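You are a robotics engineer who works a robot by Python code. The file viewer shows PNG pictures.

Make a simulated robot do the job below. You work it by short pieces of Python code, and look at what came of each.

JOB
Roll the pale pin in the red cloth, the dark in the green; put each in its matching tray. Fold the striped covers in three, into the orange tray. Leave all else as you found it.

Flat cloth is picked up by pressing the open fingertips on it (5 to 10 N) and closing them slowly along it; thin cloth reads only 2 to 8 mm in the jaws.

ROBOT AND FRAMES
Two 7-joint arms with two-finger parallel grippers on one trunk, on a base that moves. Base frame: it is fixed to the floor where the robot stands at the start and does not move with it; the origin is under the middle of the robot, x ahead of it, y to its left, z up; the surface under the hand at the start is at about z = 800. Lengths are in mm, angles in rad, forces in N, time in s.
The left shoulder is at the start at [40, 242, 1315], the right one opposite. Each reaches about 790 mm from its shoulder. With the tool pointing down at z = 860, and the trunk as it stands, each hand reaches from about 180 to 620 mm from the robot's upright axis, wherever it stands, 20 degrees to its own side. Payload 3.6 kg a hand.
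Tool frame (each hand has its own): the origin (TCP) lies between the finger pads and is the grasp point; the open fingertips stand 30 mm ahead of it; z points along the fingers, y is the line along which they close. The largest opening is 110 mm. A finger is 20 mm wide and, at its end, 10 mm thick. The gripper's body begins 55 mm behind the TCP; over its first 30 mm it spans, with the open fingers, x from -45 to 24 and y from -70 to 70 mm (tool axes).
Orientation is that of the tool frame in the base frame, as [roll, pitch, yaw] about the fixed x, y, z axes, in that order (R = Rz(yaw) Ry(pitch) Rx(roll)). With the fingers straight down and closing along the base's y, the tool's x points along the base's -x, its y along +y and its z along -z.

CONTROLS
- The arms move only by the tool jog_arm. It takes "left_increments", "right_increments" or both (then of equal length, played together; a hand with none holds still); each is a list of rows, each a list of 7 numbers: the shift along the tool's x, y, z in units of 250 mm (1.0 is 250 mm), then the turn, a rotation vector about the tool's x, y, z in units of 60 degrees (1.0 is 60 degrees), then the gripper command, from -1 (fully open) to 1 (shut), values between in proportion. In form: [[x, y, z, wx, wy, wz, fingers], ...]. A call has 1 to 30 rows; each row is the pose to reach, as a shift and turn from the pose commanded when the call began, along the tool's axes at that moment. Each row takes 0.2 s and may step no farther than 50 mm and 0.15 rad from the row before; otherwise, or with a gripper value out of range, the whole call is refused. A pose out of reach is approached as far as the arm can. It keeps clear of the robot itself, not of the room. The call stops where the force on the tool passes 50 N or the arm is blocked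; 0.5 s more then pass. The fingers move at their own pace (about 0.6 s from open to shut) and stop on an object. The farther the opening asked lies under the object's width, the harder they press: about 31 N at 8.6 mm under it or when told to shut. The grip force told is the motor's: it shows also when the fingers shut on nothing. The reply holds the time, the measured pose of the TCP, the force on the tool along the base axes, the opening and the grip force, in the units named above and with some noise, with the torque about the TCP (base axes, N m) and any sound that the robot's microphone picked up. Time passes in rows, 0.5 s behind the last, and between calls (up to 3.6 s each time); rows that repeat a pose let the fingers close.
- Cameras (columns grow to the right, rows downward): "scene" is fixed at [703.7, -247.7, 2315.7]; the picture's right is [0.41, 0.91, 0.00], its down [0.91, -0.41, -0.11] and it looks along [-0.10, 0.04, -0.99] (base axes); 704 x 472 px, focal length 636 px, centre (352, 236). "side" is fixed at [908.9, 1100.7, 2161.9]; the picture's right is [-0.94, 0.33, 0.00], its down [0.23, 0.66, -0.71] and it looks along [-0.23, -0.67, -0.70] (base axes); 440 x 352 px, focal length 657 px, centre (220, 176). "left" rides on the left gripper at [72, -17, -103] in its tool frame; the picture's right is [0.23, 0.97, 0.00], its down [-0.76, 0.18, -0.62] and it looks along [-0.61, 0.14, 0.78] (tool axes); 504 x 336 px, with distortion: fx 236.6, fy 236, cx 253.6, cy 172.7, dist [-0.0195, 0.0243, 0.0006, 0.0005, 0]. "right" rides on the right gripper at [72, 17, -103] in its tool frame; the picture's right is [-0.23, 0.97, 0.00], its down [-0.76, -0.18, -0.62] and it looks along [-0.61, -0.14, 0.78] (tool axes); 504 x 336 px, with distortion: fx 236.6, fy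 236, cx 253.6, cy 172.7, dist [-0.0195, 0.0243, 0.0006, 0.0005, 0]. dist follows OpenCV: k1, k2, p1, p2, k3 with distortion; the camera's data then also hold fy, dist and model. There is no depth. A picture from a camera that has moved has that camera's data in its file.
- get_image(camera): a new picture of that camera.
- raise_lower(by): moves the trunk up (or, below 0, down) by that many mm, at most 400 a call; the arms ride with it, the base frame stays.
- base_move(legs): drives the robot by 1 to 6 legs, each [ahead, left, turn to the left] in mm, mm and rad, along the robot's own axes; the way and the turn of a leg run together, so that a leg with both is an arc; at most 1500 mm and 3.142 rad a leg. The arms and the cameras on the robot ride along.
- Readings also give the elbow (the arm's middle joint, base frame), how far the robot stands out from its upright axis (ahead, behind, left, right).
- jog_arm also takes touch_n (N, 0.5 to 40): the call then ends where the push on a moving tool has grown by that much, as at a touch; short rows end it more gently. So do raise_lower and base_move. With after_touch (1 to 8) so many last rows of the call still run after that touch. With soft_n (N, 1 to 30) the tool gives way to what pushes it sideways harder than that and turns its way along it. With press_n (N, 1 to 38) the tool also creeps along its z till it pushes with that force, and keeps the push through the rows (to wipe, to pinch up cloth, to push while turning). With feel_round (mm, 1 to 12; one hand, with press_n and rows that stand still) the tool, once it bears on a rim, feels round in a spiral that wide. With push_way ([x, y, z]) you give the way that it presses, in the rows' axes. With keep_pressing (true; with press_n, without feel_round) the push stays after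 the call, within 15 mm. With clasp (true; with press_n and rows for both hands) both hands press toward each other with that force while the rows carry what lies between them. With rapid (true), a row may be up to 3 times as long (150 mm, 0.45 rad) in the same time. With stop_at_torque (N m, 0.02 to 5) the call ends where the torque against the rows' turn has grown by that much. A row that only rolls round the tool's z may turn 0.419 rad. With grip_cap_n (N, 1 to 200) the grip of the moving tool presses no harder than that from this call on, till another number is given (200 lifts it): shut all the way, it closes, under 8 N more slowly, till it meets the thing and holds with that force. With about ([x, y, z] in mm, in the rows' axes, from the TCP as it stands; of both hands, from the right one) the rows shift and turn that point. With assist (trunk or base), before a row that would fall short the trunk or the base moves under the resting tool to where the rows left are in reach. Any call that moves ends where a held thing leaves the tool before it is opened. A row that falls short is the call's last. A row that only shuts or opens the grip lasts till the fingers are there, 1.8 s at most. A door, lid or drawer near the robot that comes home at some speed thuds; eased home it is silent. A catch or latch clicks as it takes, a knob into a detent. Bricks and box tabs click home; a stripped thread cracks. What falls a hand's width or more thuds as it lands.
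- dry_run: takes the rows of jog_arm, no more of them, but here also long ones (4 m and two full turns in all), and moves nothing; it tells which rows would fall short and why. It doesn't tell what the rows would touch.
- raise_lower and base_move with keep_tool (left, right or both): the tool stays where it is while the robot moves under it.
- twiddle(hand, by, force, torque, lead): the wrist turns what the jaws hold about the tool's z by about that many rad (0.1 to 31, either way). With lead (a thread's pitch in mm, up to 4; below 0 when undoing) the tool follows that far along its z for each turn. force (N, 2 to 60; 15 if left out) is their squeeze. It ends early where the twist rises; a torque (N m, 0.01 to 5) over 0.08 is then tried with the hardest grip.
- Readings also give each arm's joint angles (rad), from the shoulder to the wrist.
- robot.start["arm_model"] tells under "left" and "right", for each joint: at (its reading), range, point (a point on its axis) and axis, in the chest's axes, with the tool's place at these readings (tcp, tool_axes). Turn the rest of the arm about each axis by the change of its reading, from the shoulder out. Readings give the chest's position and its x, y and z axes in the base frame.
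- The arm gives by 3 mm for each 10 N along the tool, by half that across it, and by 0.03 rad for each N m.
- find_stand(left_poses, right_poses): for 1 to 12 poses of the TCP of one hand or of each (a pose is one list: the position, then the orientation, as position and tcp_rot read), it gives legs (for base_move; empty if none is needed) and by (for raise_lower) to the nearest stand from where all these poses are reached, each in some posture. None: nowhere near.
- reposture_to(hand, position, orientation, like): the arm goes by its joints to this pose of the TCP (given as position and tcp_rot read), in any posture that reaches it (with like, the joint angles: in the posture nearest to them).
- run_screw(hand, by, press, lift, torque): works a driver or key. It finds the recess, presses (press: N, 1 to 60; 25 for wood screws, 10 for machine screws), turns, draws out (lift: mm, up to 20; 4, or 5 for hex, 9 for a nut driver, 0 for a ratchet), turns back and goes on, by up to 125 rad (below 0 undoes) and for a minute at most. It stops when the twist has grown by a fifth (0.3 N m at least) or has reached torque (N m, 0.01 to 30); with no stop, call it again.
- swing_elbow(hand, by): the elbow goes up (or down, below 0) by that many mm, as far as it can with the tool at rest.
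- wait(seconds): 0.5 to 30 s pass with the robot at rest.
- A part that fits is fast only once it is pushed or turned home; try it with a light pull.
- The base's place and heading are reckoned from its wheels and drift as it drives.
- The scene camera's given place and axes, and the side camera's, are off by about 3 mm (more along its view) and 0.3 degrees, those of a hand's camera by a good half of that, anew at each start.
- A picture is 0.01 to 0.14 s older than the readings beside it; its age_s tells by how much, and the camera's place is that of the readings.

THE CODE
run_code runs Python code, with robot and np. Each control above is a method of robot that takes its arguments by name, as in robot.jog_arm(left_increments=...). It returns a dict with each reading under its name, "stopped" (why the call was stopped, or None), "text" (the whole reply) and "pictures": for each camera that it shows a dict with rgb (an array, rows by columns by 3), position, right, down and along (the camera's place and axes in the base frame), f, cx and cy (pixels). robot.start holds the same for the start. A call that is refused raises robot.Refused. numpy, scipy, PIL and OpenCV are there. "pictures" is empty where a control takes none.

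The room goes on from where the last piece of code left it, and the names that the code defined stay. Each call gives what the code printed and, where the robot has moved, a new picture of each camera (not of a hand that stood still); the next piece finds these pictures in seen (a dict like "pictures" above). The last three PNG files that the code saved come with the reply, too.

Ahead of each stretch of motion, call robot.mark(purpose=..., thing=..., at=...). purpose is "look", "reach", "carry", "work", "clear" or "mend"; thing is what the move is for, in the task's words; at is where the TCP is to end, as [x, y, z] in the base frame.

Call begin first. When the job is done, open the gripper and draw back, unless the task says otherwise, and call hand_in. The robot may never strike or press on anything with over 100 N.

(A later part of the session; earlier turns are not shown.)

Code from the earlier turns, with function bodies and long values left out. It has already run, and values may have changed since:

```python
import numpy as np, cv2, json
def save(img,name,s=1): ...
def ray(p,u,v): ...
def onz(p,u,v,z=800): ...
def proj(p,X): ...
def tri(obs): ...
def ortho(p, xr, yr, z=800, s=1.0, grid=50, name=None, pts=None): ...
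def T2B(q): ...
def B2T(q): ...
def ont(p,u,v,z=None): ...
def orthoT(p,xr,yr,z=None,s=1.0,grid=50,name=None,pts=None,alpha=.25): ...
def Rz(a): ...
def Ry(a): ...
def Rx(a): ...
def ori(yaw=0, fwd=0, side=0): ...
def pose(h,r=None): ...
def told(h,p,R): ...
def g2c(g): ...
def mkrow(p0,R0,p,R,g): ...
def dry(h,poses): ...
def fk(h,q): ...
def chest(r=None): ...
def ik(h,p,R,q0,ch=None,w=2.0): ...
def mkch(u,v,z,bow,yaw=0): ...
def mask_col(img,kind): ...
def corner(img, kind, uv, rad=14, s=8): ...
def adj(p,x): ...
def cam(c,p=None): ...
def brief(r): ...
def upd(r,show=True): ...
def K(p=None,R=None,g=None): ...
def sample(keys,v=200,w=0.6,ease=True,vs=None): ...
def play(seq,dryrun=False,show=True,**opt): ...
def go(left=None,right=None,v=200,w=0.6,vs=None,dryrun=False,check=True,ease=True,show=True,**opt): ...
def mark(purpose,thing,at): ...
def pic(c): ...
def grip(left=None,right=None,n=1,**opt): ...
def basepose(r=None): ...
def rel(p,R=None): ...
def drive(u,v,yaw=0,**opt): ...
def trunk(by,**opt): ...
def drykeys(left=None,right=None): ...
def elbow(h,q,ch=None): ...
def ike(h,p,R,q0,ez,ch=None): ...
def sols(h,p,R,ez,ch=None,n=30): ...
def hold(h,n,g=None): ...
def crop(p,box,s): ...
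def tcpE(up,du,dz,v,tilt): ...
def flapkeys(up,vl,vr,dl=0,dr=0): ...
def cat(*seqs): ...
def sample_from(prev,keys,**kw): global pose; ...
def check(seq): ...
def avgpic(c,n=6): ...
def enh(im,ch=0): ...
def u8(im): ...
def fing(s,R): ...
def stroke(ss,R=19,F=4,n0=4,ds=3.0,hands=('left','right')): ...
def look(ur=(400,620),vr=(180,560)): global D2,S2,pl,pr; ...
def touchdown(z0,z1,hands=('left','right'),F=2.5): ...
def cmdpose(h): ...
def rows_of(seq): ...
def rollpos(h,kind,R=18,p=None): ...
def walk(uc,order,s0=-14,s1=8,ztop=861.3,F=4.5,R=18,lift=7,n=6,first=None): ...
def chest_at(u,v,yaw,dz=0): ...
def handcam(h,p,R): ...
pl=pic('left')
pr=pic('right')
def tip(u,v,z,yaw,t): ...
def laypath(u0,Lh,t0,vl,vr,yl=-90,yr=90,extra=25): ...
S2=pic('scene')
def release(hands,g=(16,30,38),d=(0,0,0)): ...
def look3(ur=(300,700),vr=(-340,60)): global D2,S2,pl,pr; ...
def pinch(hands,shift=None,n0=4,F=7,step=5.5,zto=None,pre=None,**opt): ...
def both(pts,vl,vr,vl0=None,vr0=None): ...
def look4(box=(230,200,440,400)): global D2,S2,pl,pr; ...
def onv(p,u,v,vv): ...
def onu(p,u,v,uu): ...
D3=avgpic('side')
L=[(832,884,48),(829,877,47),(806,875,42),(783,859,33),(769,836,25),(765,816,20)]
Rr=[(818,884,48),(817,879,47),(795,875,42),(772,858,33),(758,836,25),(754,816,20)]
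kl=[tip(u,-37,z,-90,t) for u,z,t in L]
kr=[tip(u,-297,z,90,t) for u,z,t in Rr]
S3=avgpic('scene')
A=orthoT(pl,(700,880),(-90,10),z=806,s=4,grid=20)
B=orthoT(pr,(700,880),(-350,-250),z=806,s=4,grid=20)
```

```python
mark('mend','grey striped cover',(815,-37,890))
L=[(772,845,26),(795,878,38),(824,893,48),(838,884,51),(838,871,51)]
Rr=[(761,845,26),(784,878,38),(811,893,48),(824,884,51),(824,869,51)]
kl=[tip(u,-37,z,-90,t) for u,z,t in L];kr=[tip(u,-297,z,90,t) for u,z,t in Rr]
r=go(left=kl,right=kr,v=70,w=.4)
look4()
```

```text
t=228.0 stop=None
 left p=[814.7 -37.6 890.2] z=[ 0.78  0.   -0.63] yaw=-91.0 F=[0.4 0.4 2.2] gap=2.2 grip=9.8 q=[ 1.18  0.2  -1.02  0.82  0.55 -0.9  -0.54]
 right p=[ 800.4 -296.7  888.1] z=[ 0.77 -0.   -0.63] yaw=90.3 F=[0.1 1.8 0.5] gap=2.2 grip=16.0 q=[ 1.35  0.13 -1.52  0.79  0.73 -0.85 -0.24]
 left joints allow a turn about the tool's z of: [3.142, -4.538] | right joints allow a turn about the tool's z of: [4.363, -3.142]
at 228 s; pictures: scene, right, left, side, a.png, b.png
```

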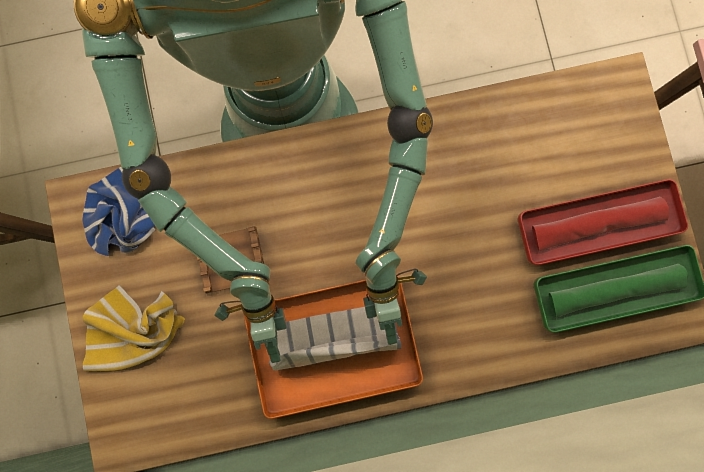

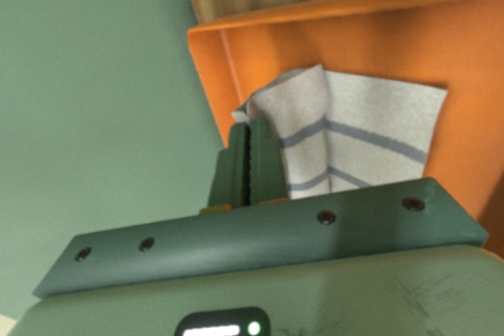

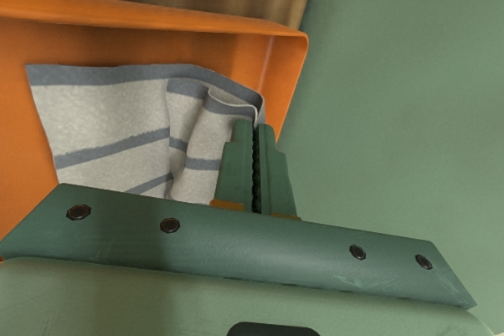

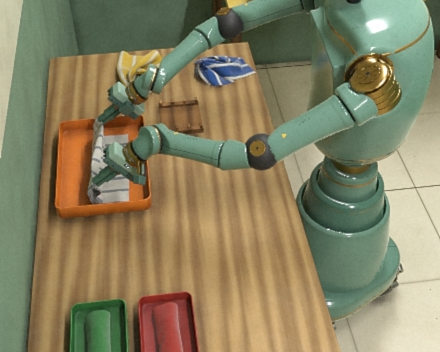

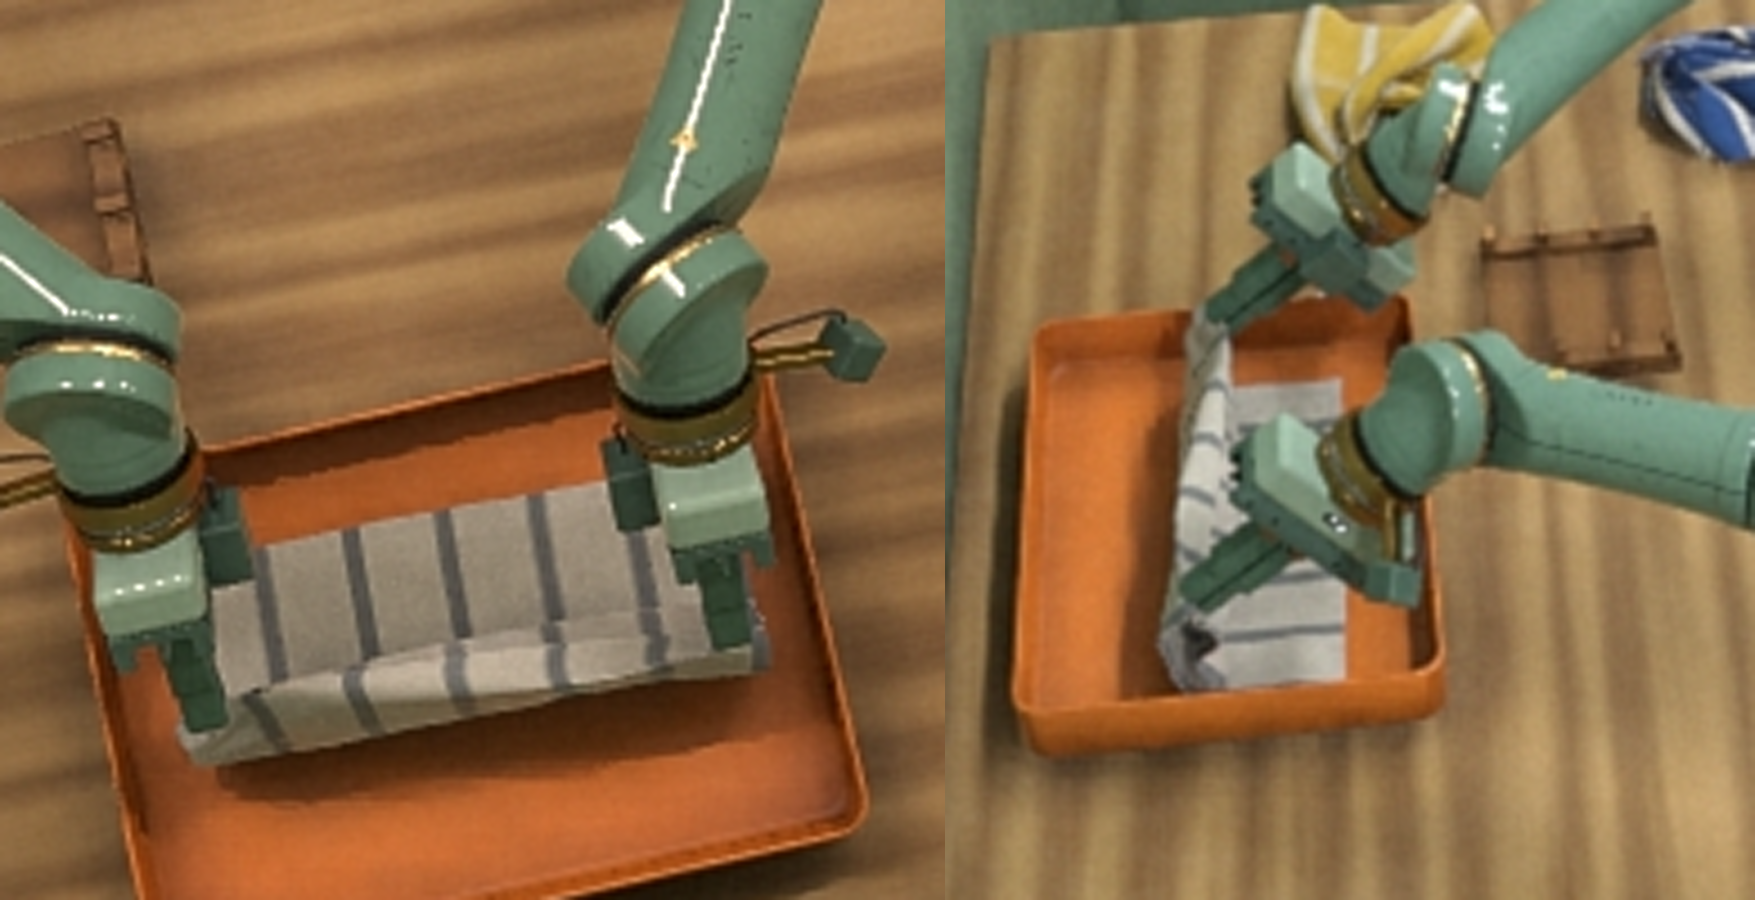

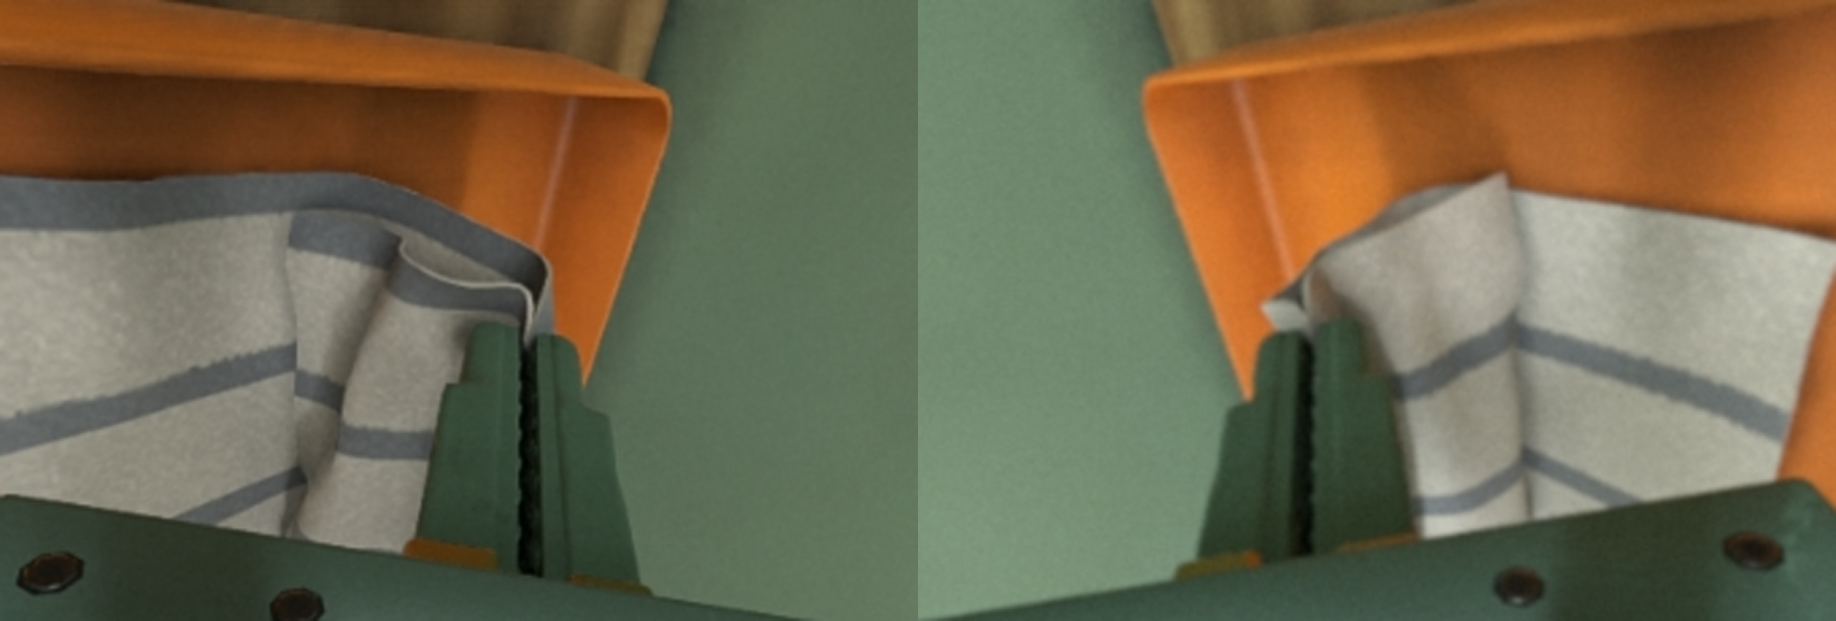

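```python
print('L C',ont(pl,26,65,803),'Aedge',ont(pl,167.4,79.6,805),onv(pl,167.4,79.6,-24),'k0',onv(pl,200,80,-24),'k1',onv(pl,208,89,-24),'top',onv(pl,254,108,-24),'bendB',onv(pl,192,64,-21))
print('R C',ont(pr,447,90,803),'Aedge',ont(pr,321.4,64,805),onv(pr,321.4,64,-317),ont(pr,327,120,805),ont(pr,329,170,805))
pl=avgpic('left');pr=avgpic('right');D3=avgpic('side');S3=avgpic('scene')
save(np.hstack([u8(crop(pl,(130,50,290,210),6)*1.2),u8(crop(pr,(220,50,380,210),6)*1.2)]),'b.png');save(u8(crop(D3,(75,165,135,215),16)*1.2),'c.png')
orthoT(dict(S3,rgb=u8(S3['rgb']*1.2)),(680,900),(-360,20),z=806,s=4,grid=20,name='a.png');
```

```text
L C [752.65 -14.27 803.  ] Aedge [821.26 -26.33 805.  ] [817.54 -24.   810.28] k0 [838.87 -24.   816.98] k1 [833.24 -24.   831.37] top [841.04 -24.   864.72] bendB [849.41 -21.   795.34]
R C [ 746.32 -309.09  803.  ] Aedge [ 818.72 -318.7   805.  ] [ 822.41 -317.    800.44] [ 816.04 -277.21  805.  ] [ 816.09 -227.04  805.  ]
at 228 s; pictures: b.png, c.png, a.png
```

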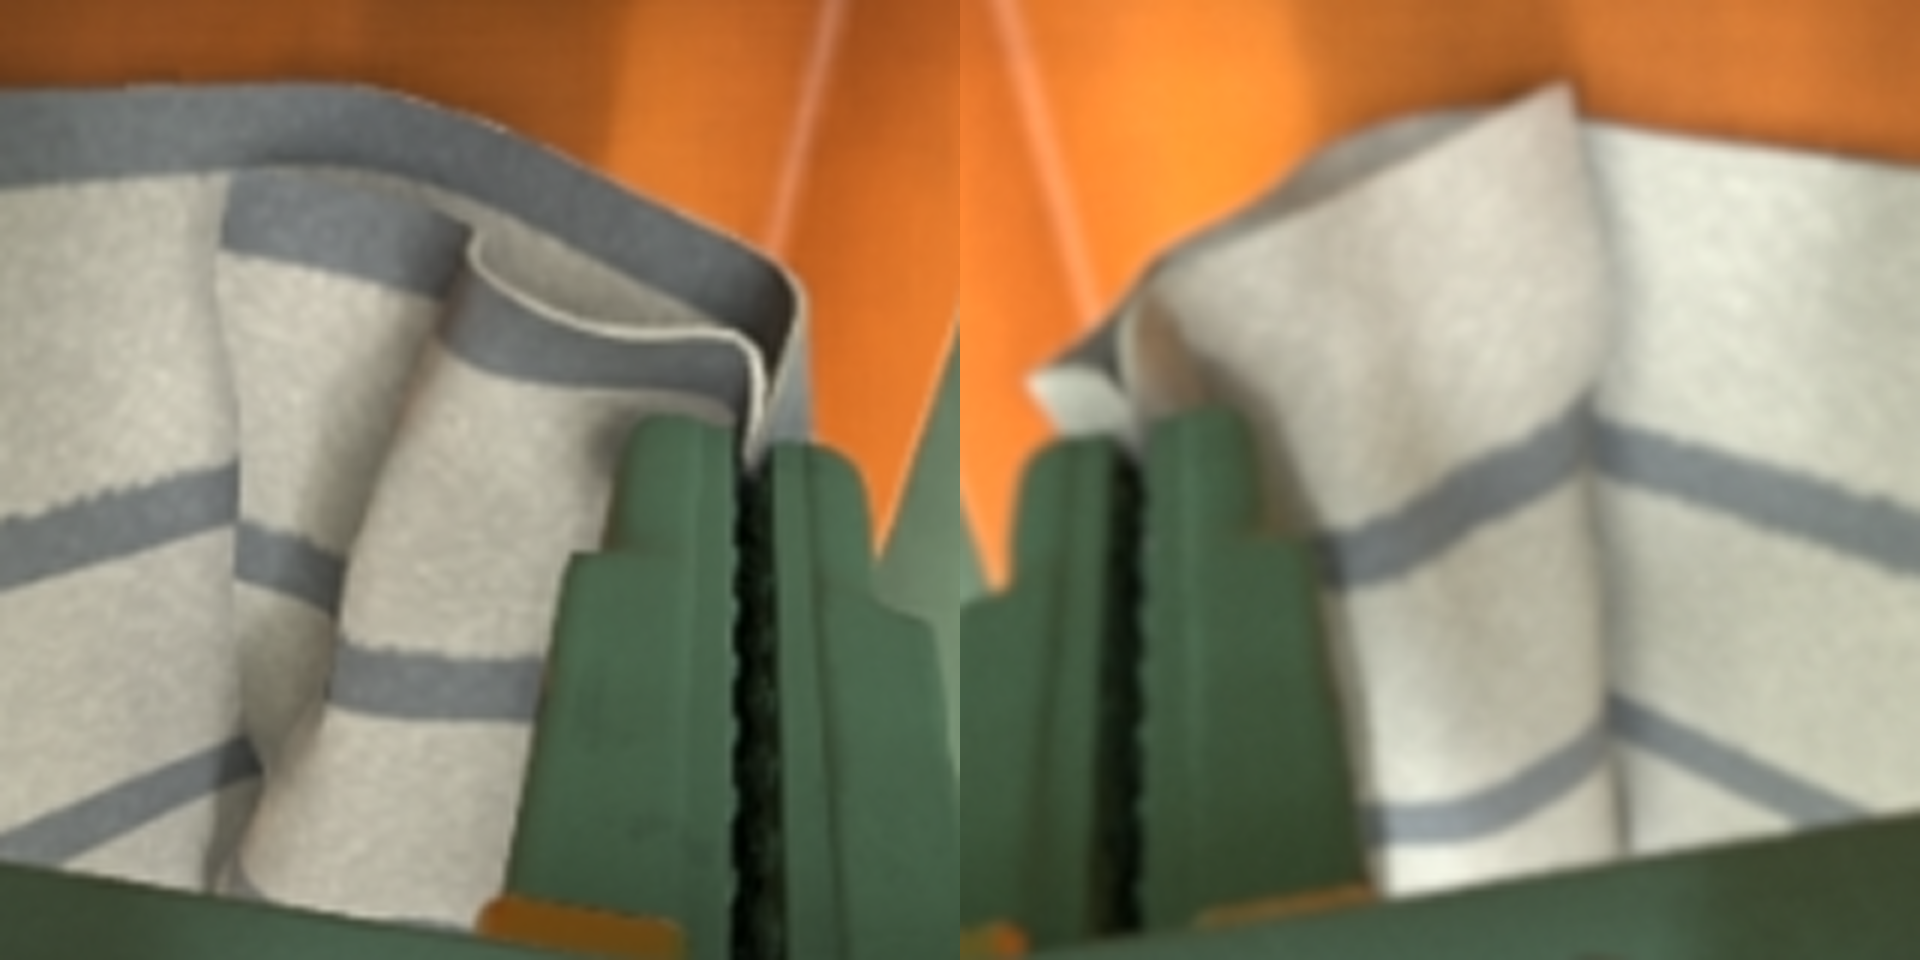

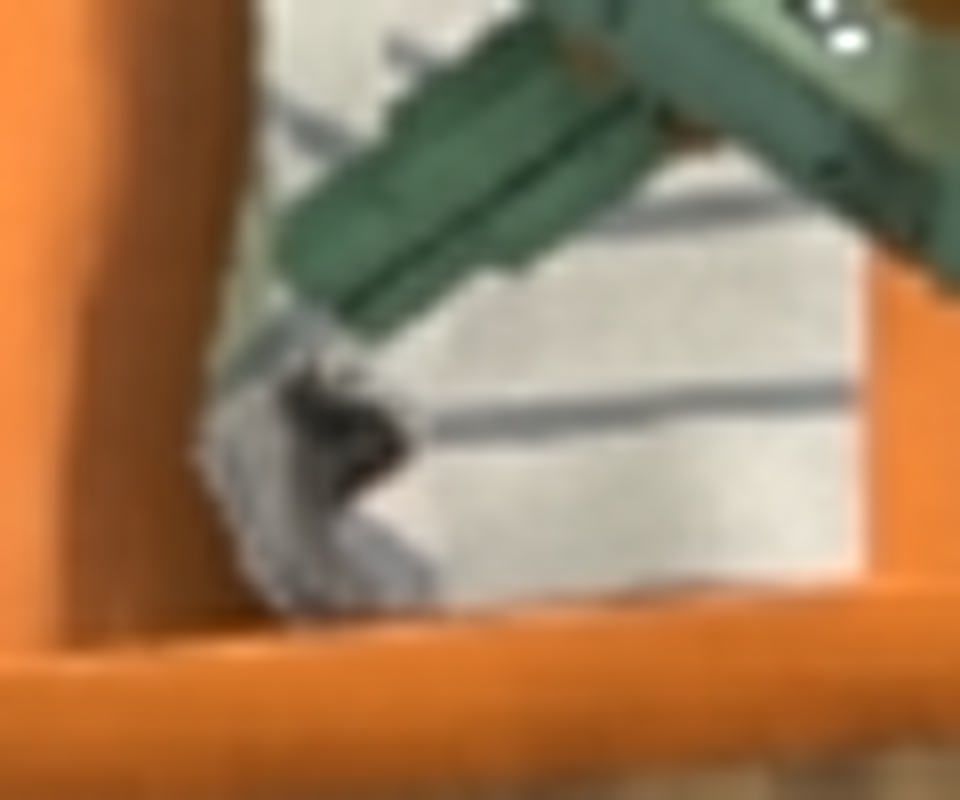

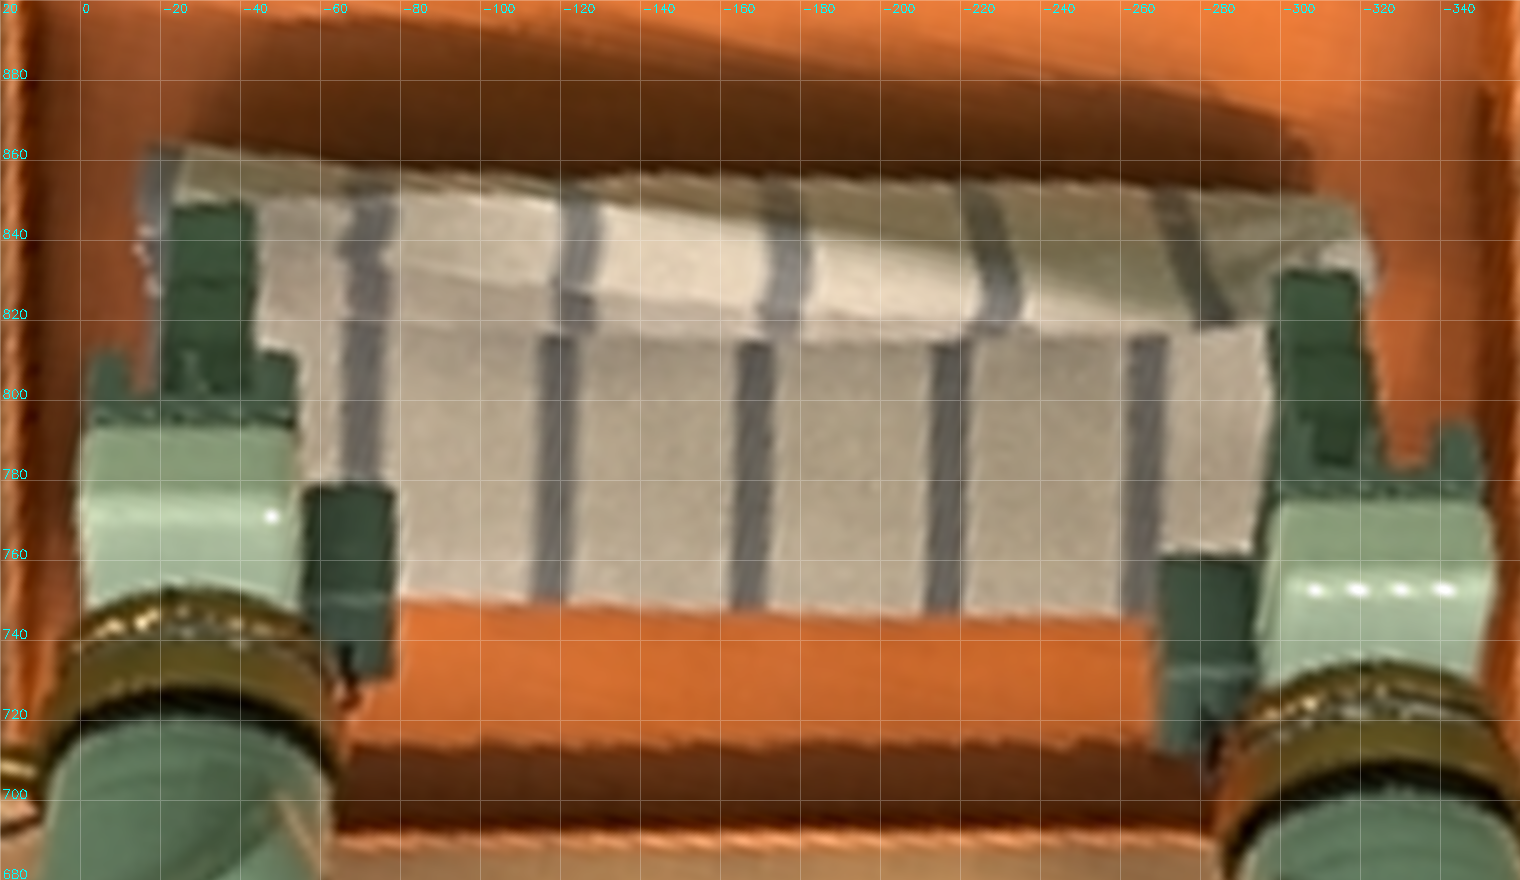

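```python
print(pose('left'),pose('right'))
```

```text
(array([814.68, -37.62, 890.2 ]), array([[ 0.01,  0.63,  0.78],
       [ 1.  , -0.01,  0.  ],
       [ 0.01,  0.78, -0.63]])) (array([ 800.42, -296.72,  888.1 ]), array([[-0.  , -0.63,  0.77],
       [-1.  , -0.  , -0.  ],
       [ 0.  , -0.77, -0.63]]))
at 228 s; pictures: none, as the robot has not moved
```

```python
look4()
save(np.hstack([pl['rgb'],pr['rgb']]),'c.png')
```

```text
at 228 s; pictures: a.png, b.png, c.png
```

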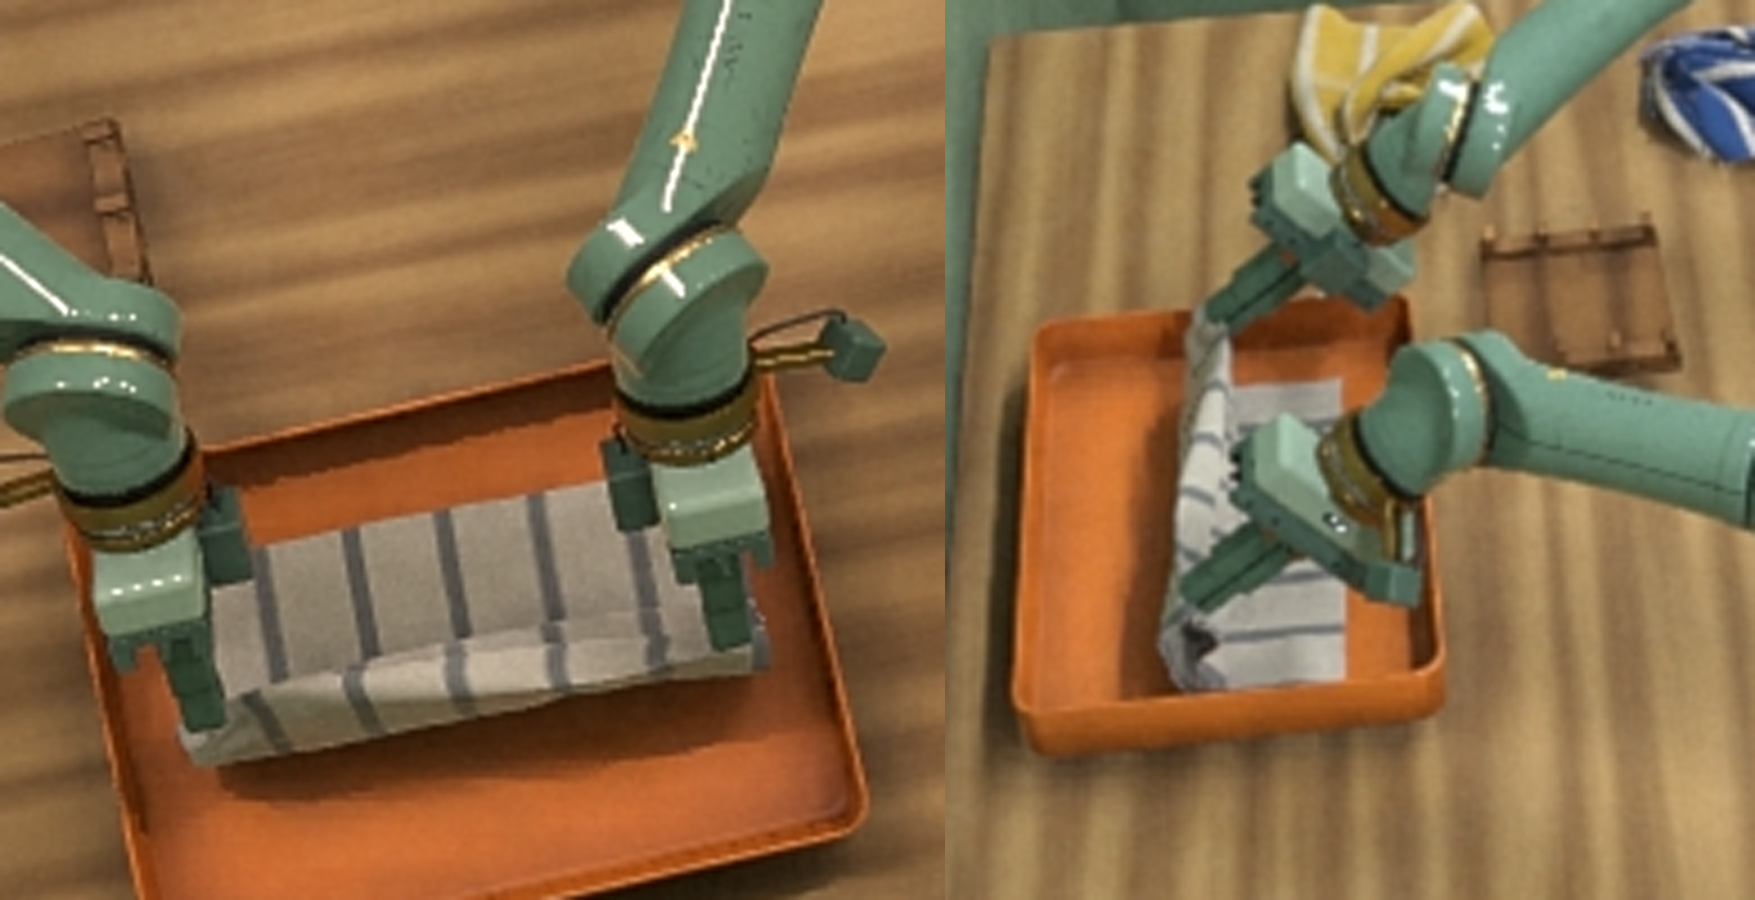

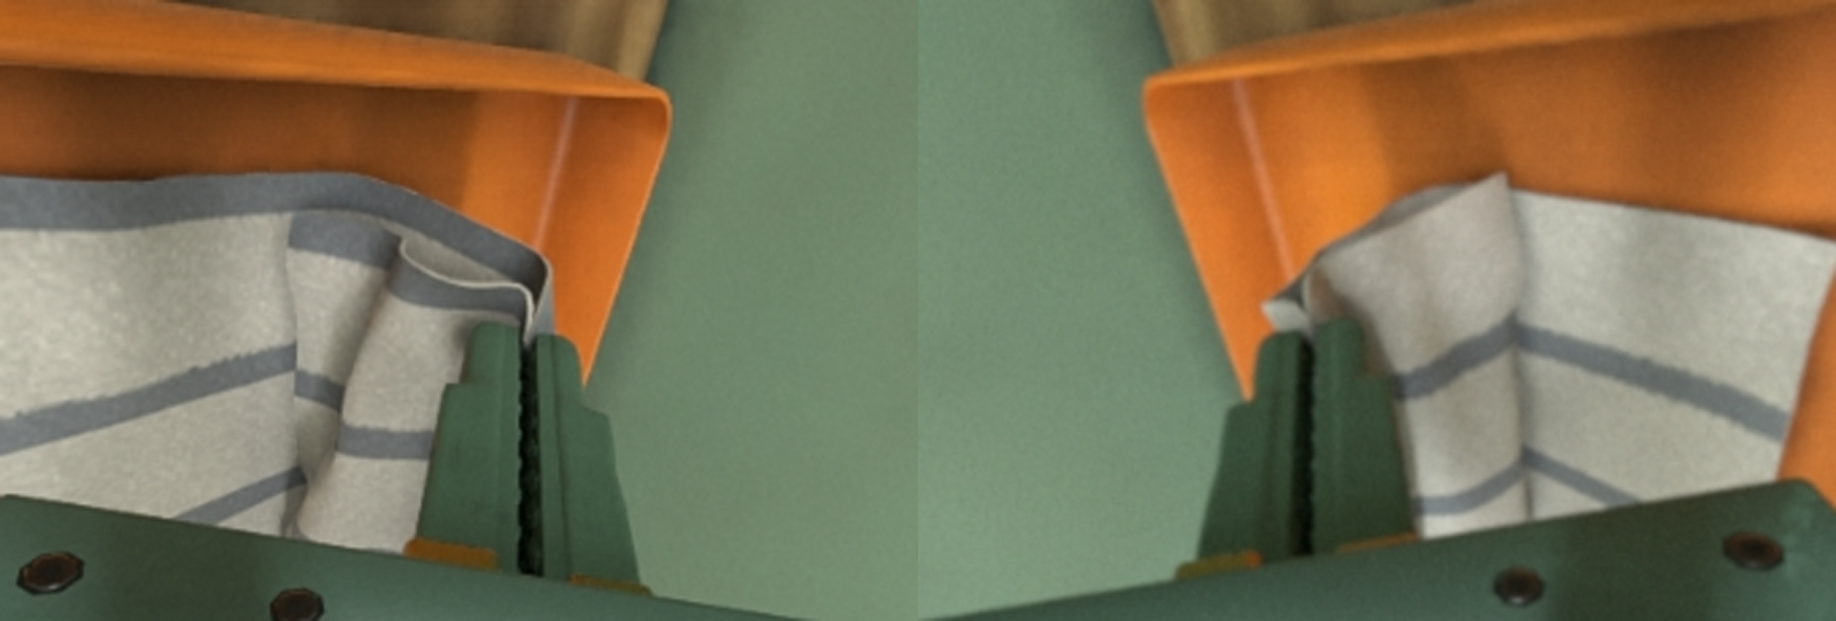

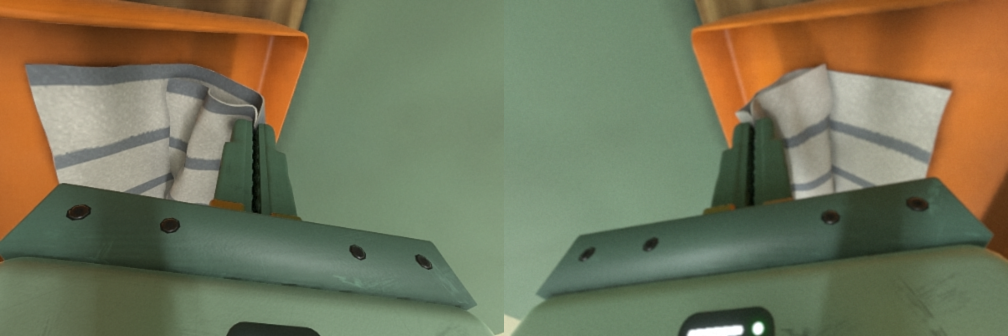

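```python
kl=[tip(u,-37,z,-90,t) for u,z,t in [(818,868,45),(792,853,34),(770,833,24),(759,818,20)]]
kr=[tip(u,-297,z,90,t) for u,z,t in [(808,866,45),(784,851,34),(762,832,24),(751,818,20)]]
mark('work','grey striped cover',kr[-1][0])
r=go(left=kl,right=kr,v=90,w=0.45)
look4()
orthoT(S2,(680,960),(-370,30),z=810,s=3,grid=20,name='c.png')
```

```text
t=230.2 stop=None
 left p=[748.6 -37.8 846.2] z=[ 0.35 -0.   -0.94] yaw=-89.9 F=[0.2 0.2 1.3] gap=2.2 grip=9.5 q=[ 1.2   0.13 -0.9   0.7   1.06 -1.42 -0.69]
 right p=[ 740.7 -296.8  845.5] z=[ 0.35 -0.   -0.94] yaw=89.9 F=[0.3 1.1 0. ] gap=2.2 grip=16.4 q=[ 1.35  0.03 -1.37  0.58  1.36 -1.27 -0.62]
 left joints allow a turn about the tool's z of: [2.269, -3.84] | right joints allow a turn about the tool's z of: [3.665, -2.269]
at 230 s; pictures: scene, right, left, side, a.png, b.png, c.png
```

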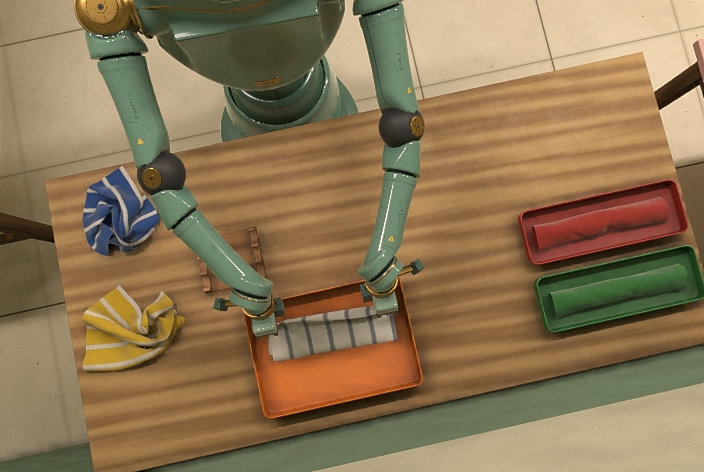

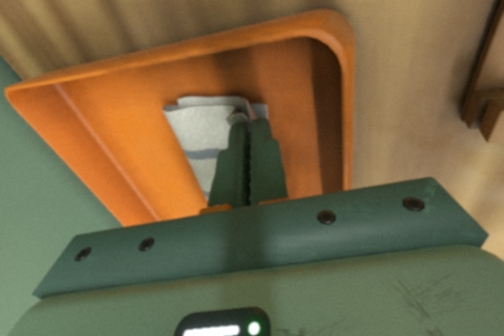

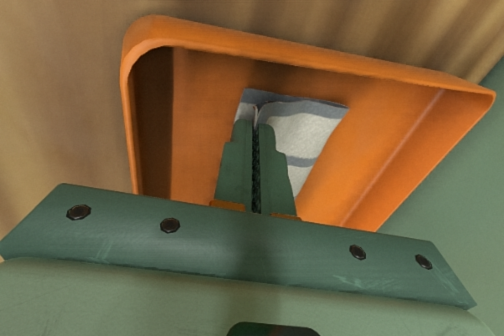

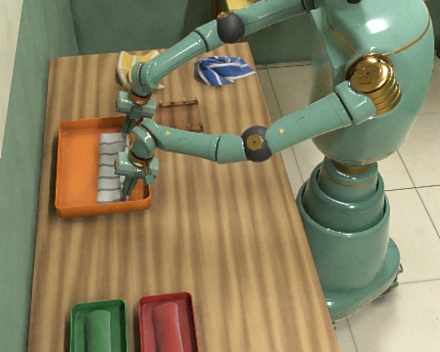

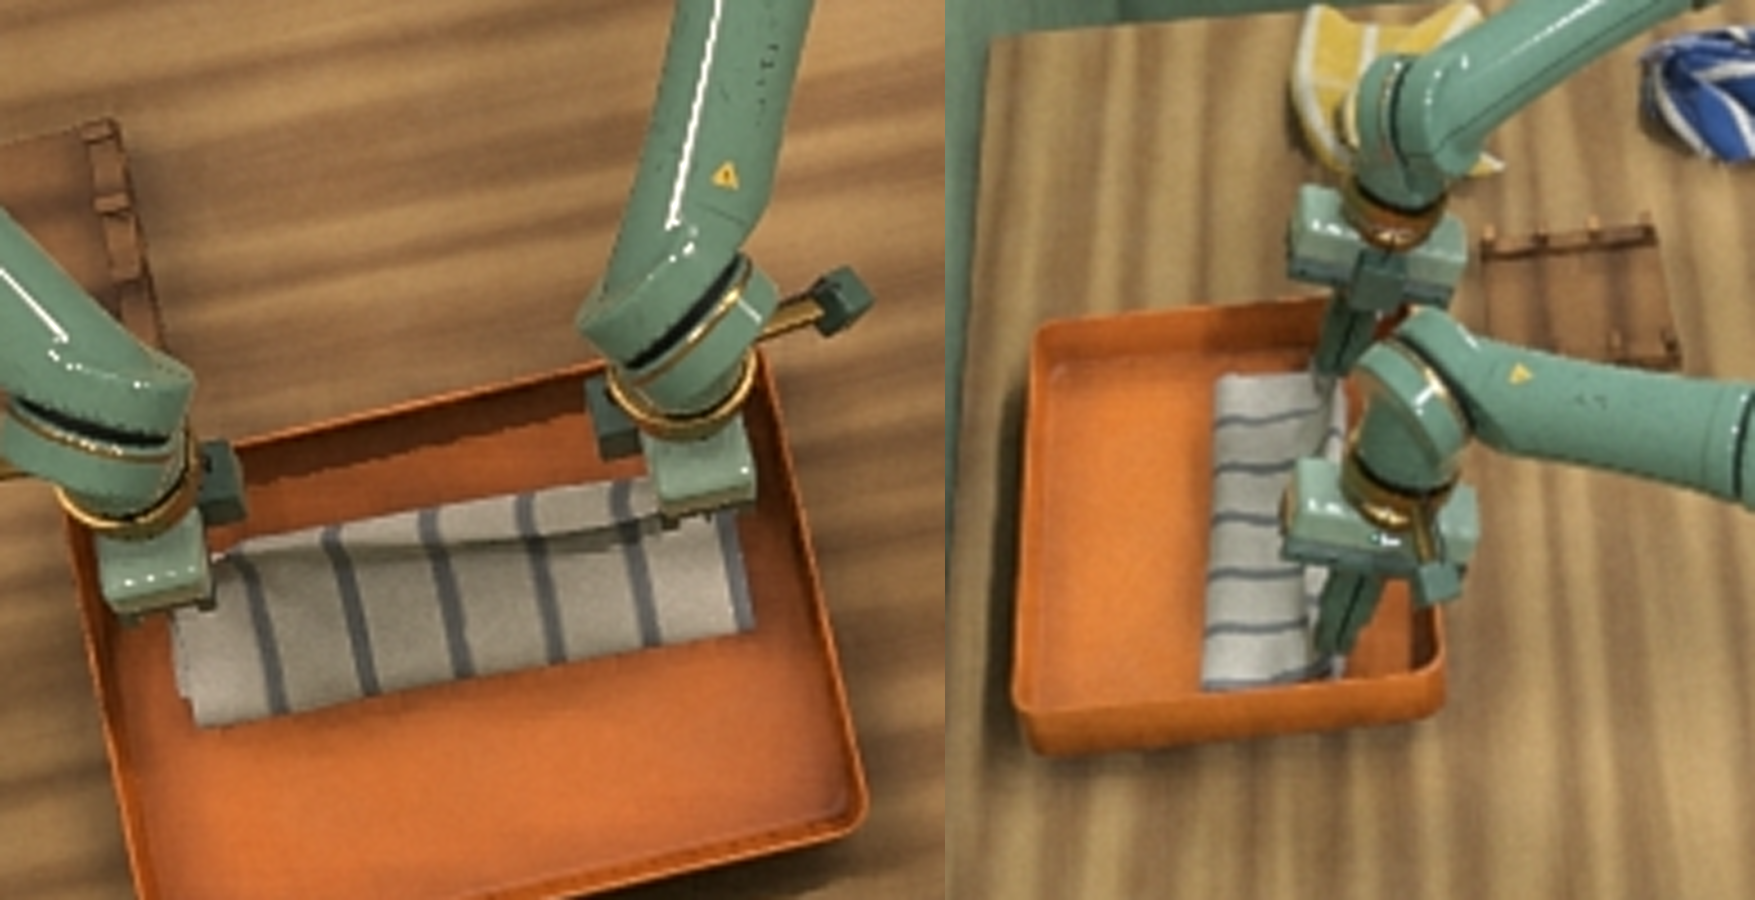

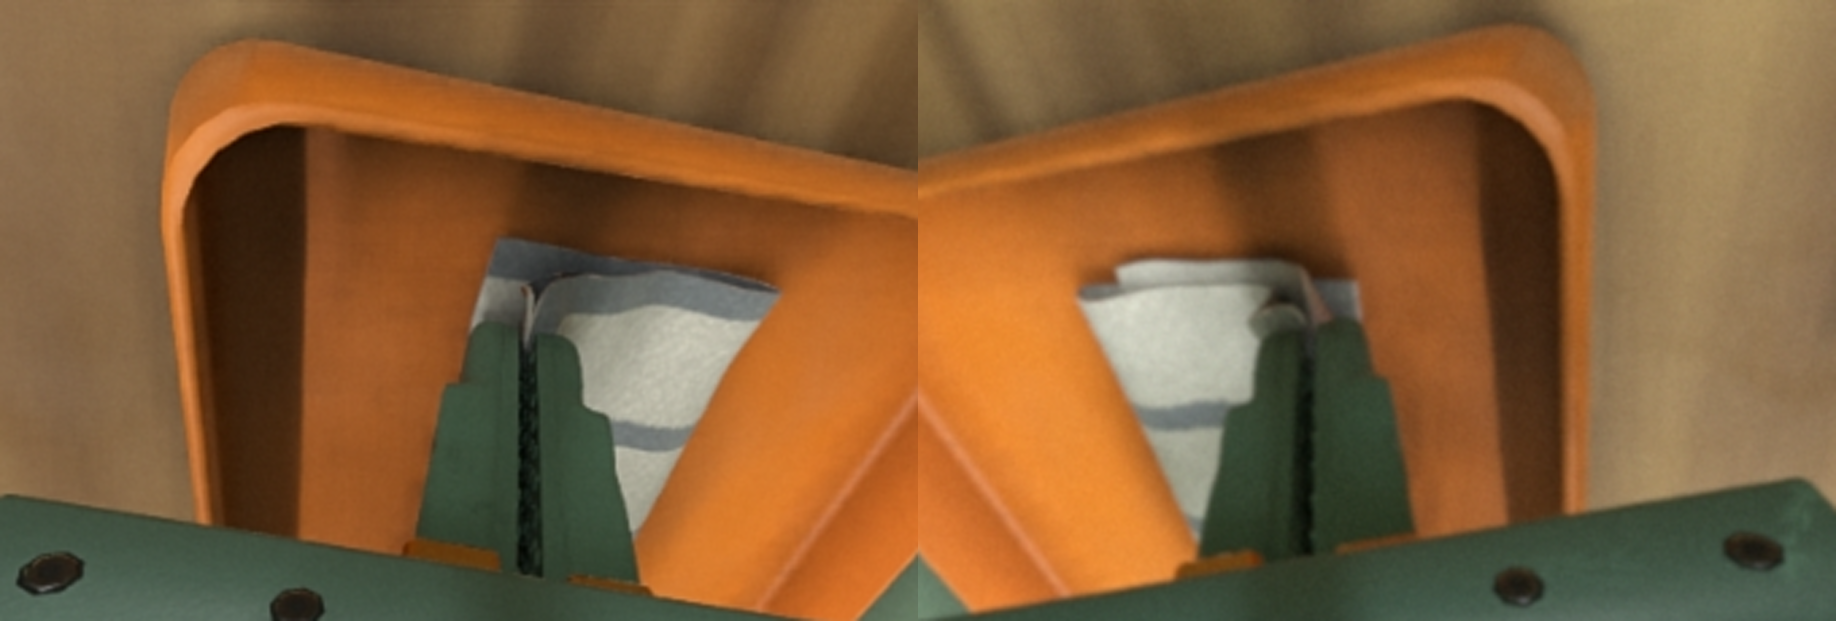

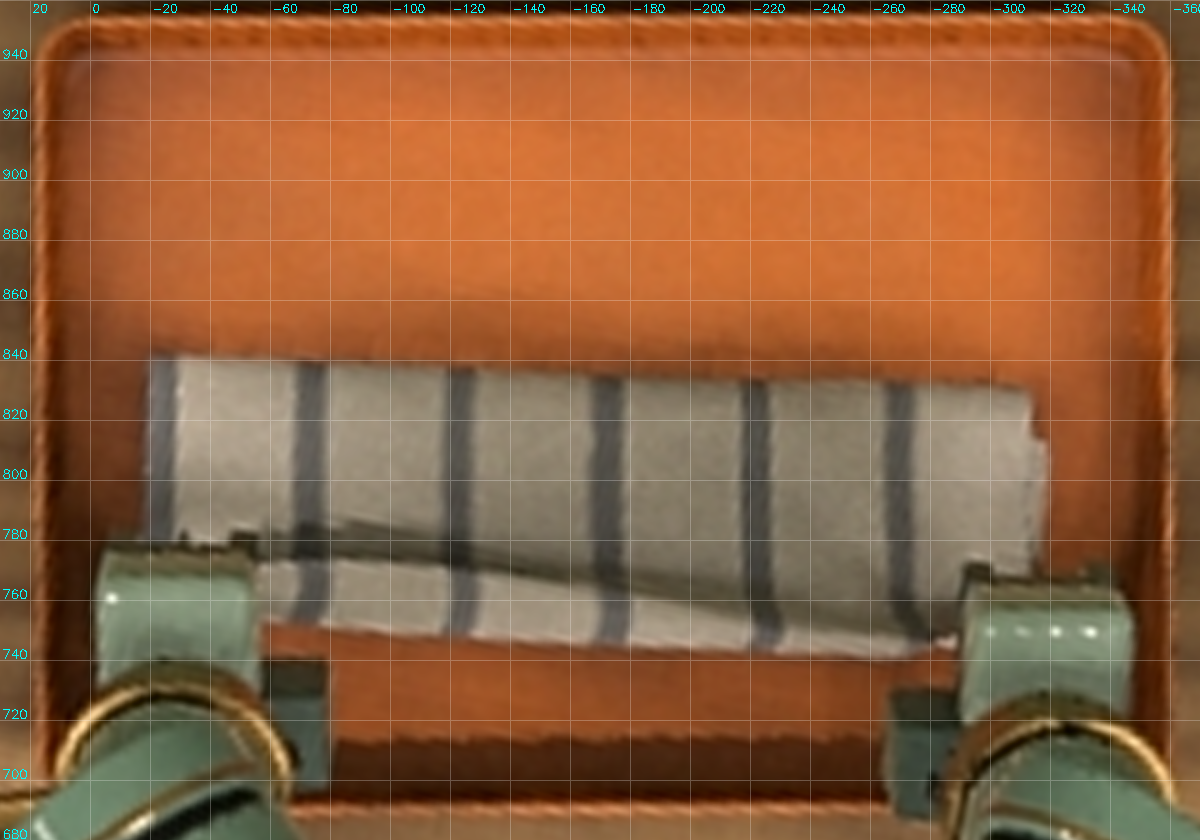

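```python
Da=avgpic('side',8);Sa=avgpic('scene',8)
Da['rgb']=u8(Da['rgb']) if Da['rgb'].dtype!=np.uint8 else Da['rgb']
```

```text
at 230 s; pictures: none, as the robot has not moved
```

```python
def av(c,n=8):
    p=avgpic(c,n);p['rgb']=np.clip(p['rgb'],0,255).astype(np.uint8);return p
Da=av('side');Sa=av('scene')
save(crop(Da,(85,115,155,215),10),'a.png')
save(crop(Sa,(260,290,410,370),10),'b.png')
pl=av('left');pr=av('right')
save(np.hstack([crop(pl,(200,70,360,220),5.5),crop(pr,(144,70,304,220),5.5)]),'c.png')
```

```text
at 230 s; pictures: a.png, b.png, c.png
```

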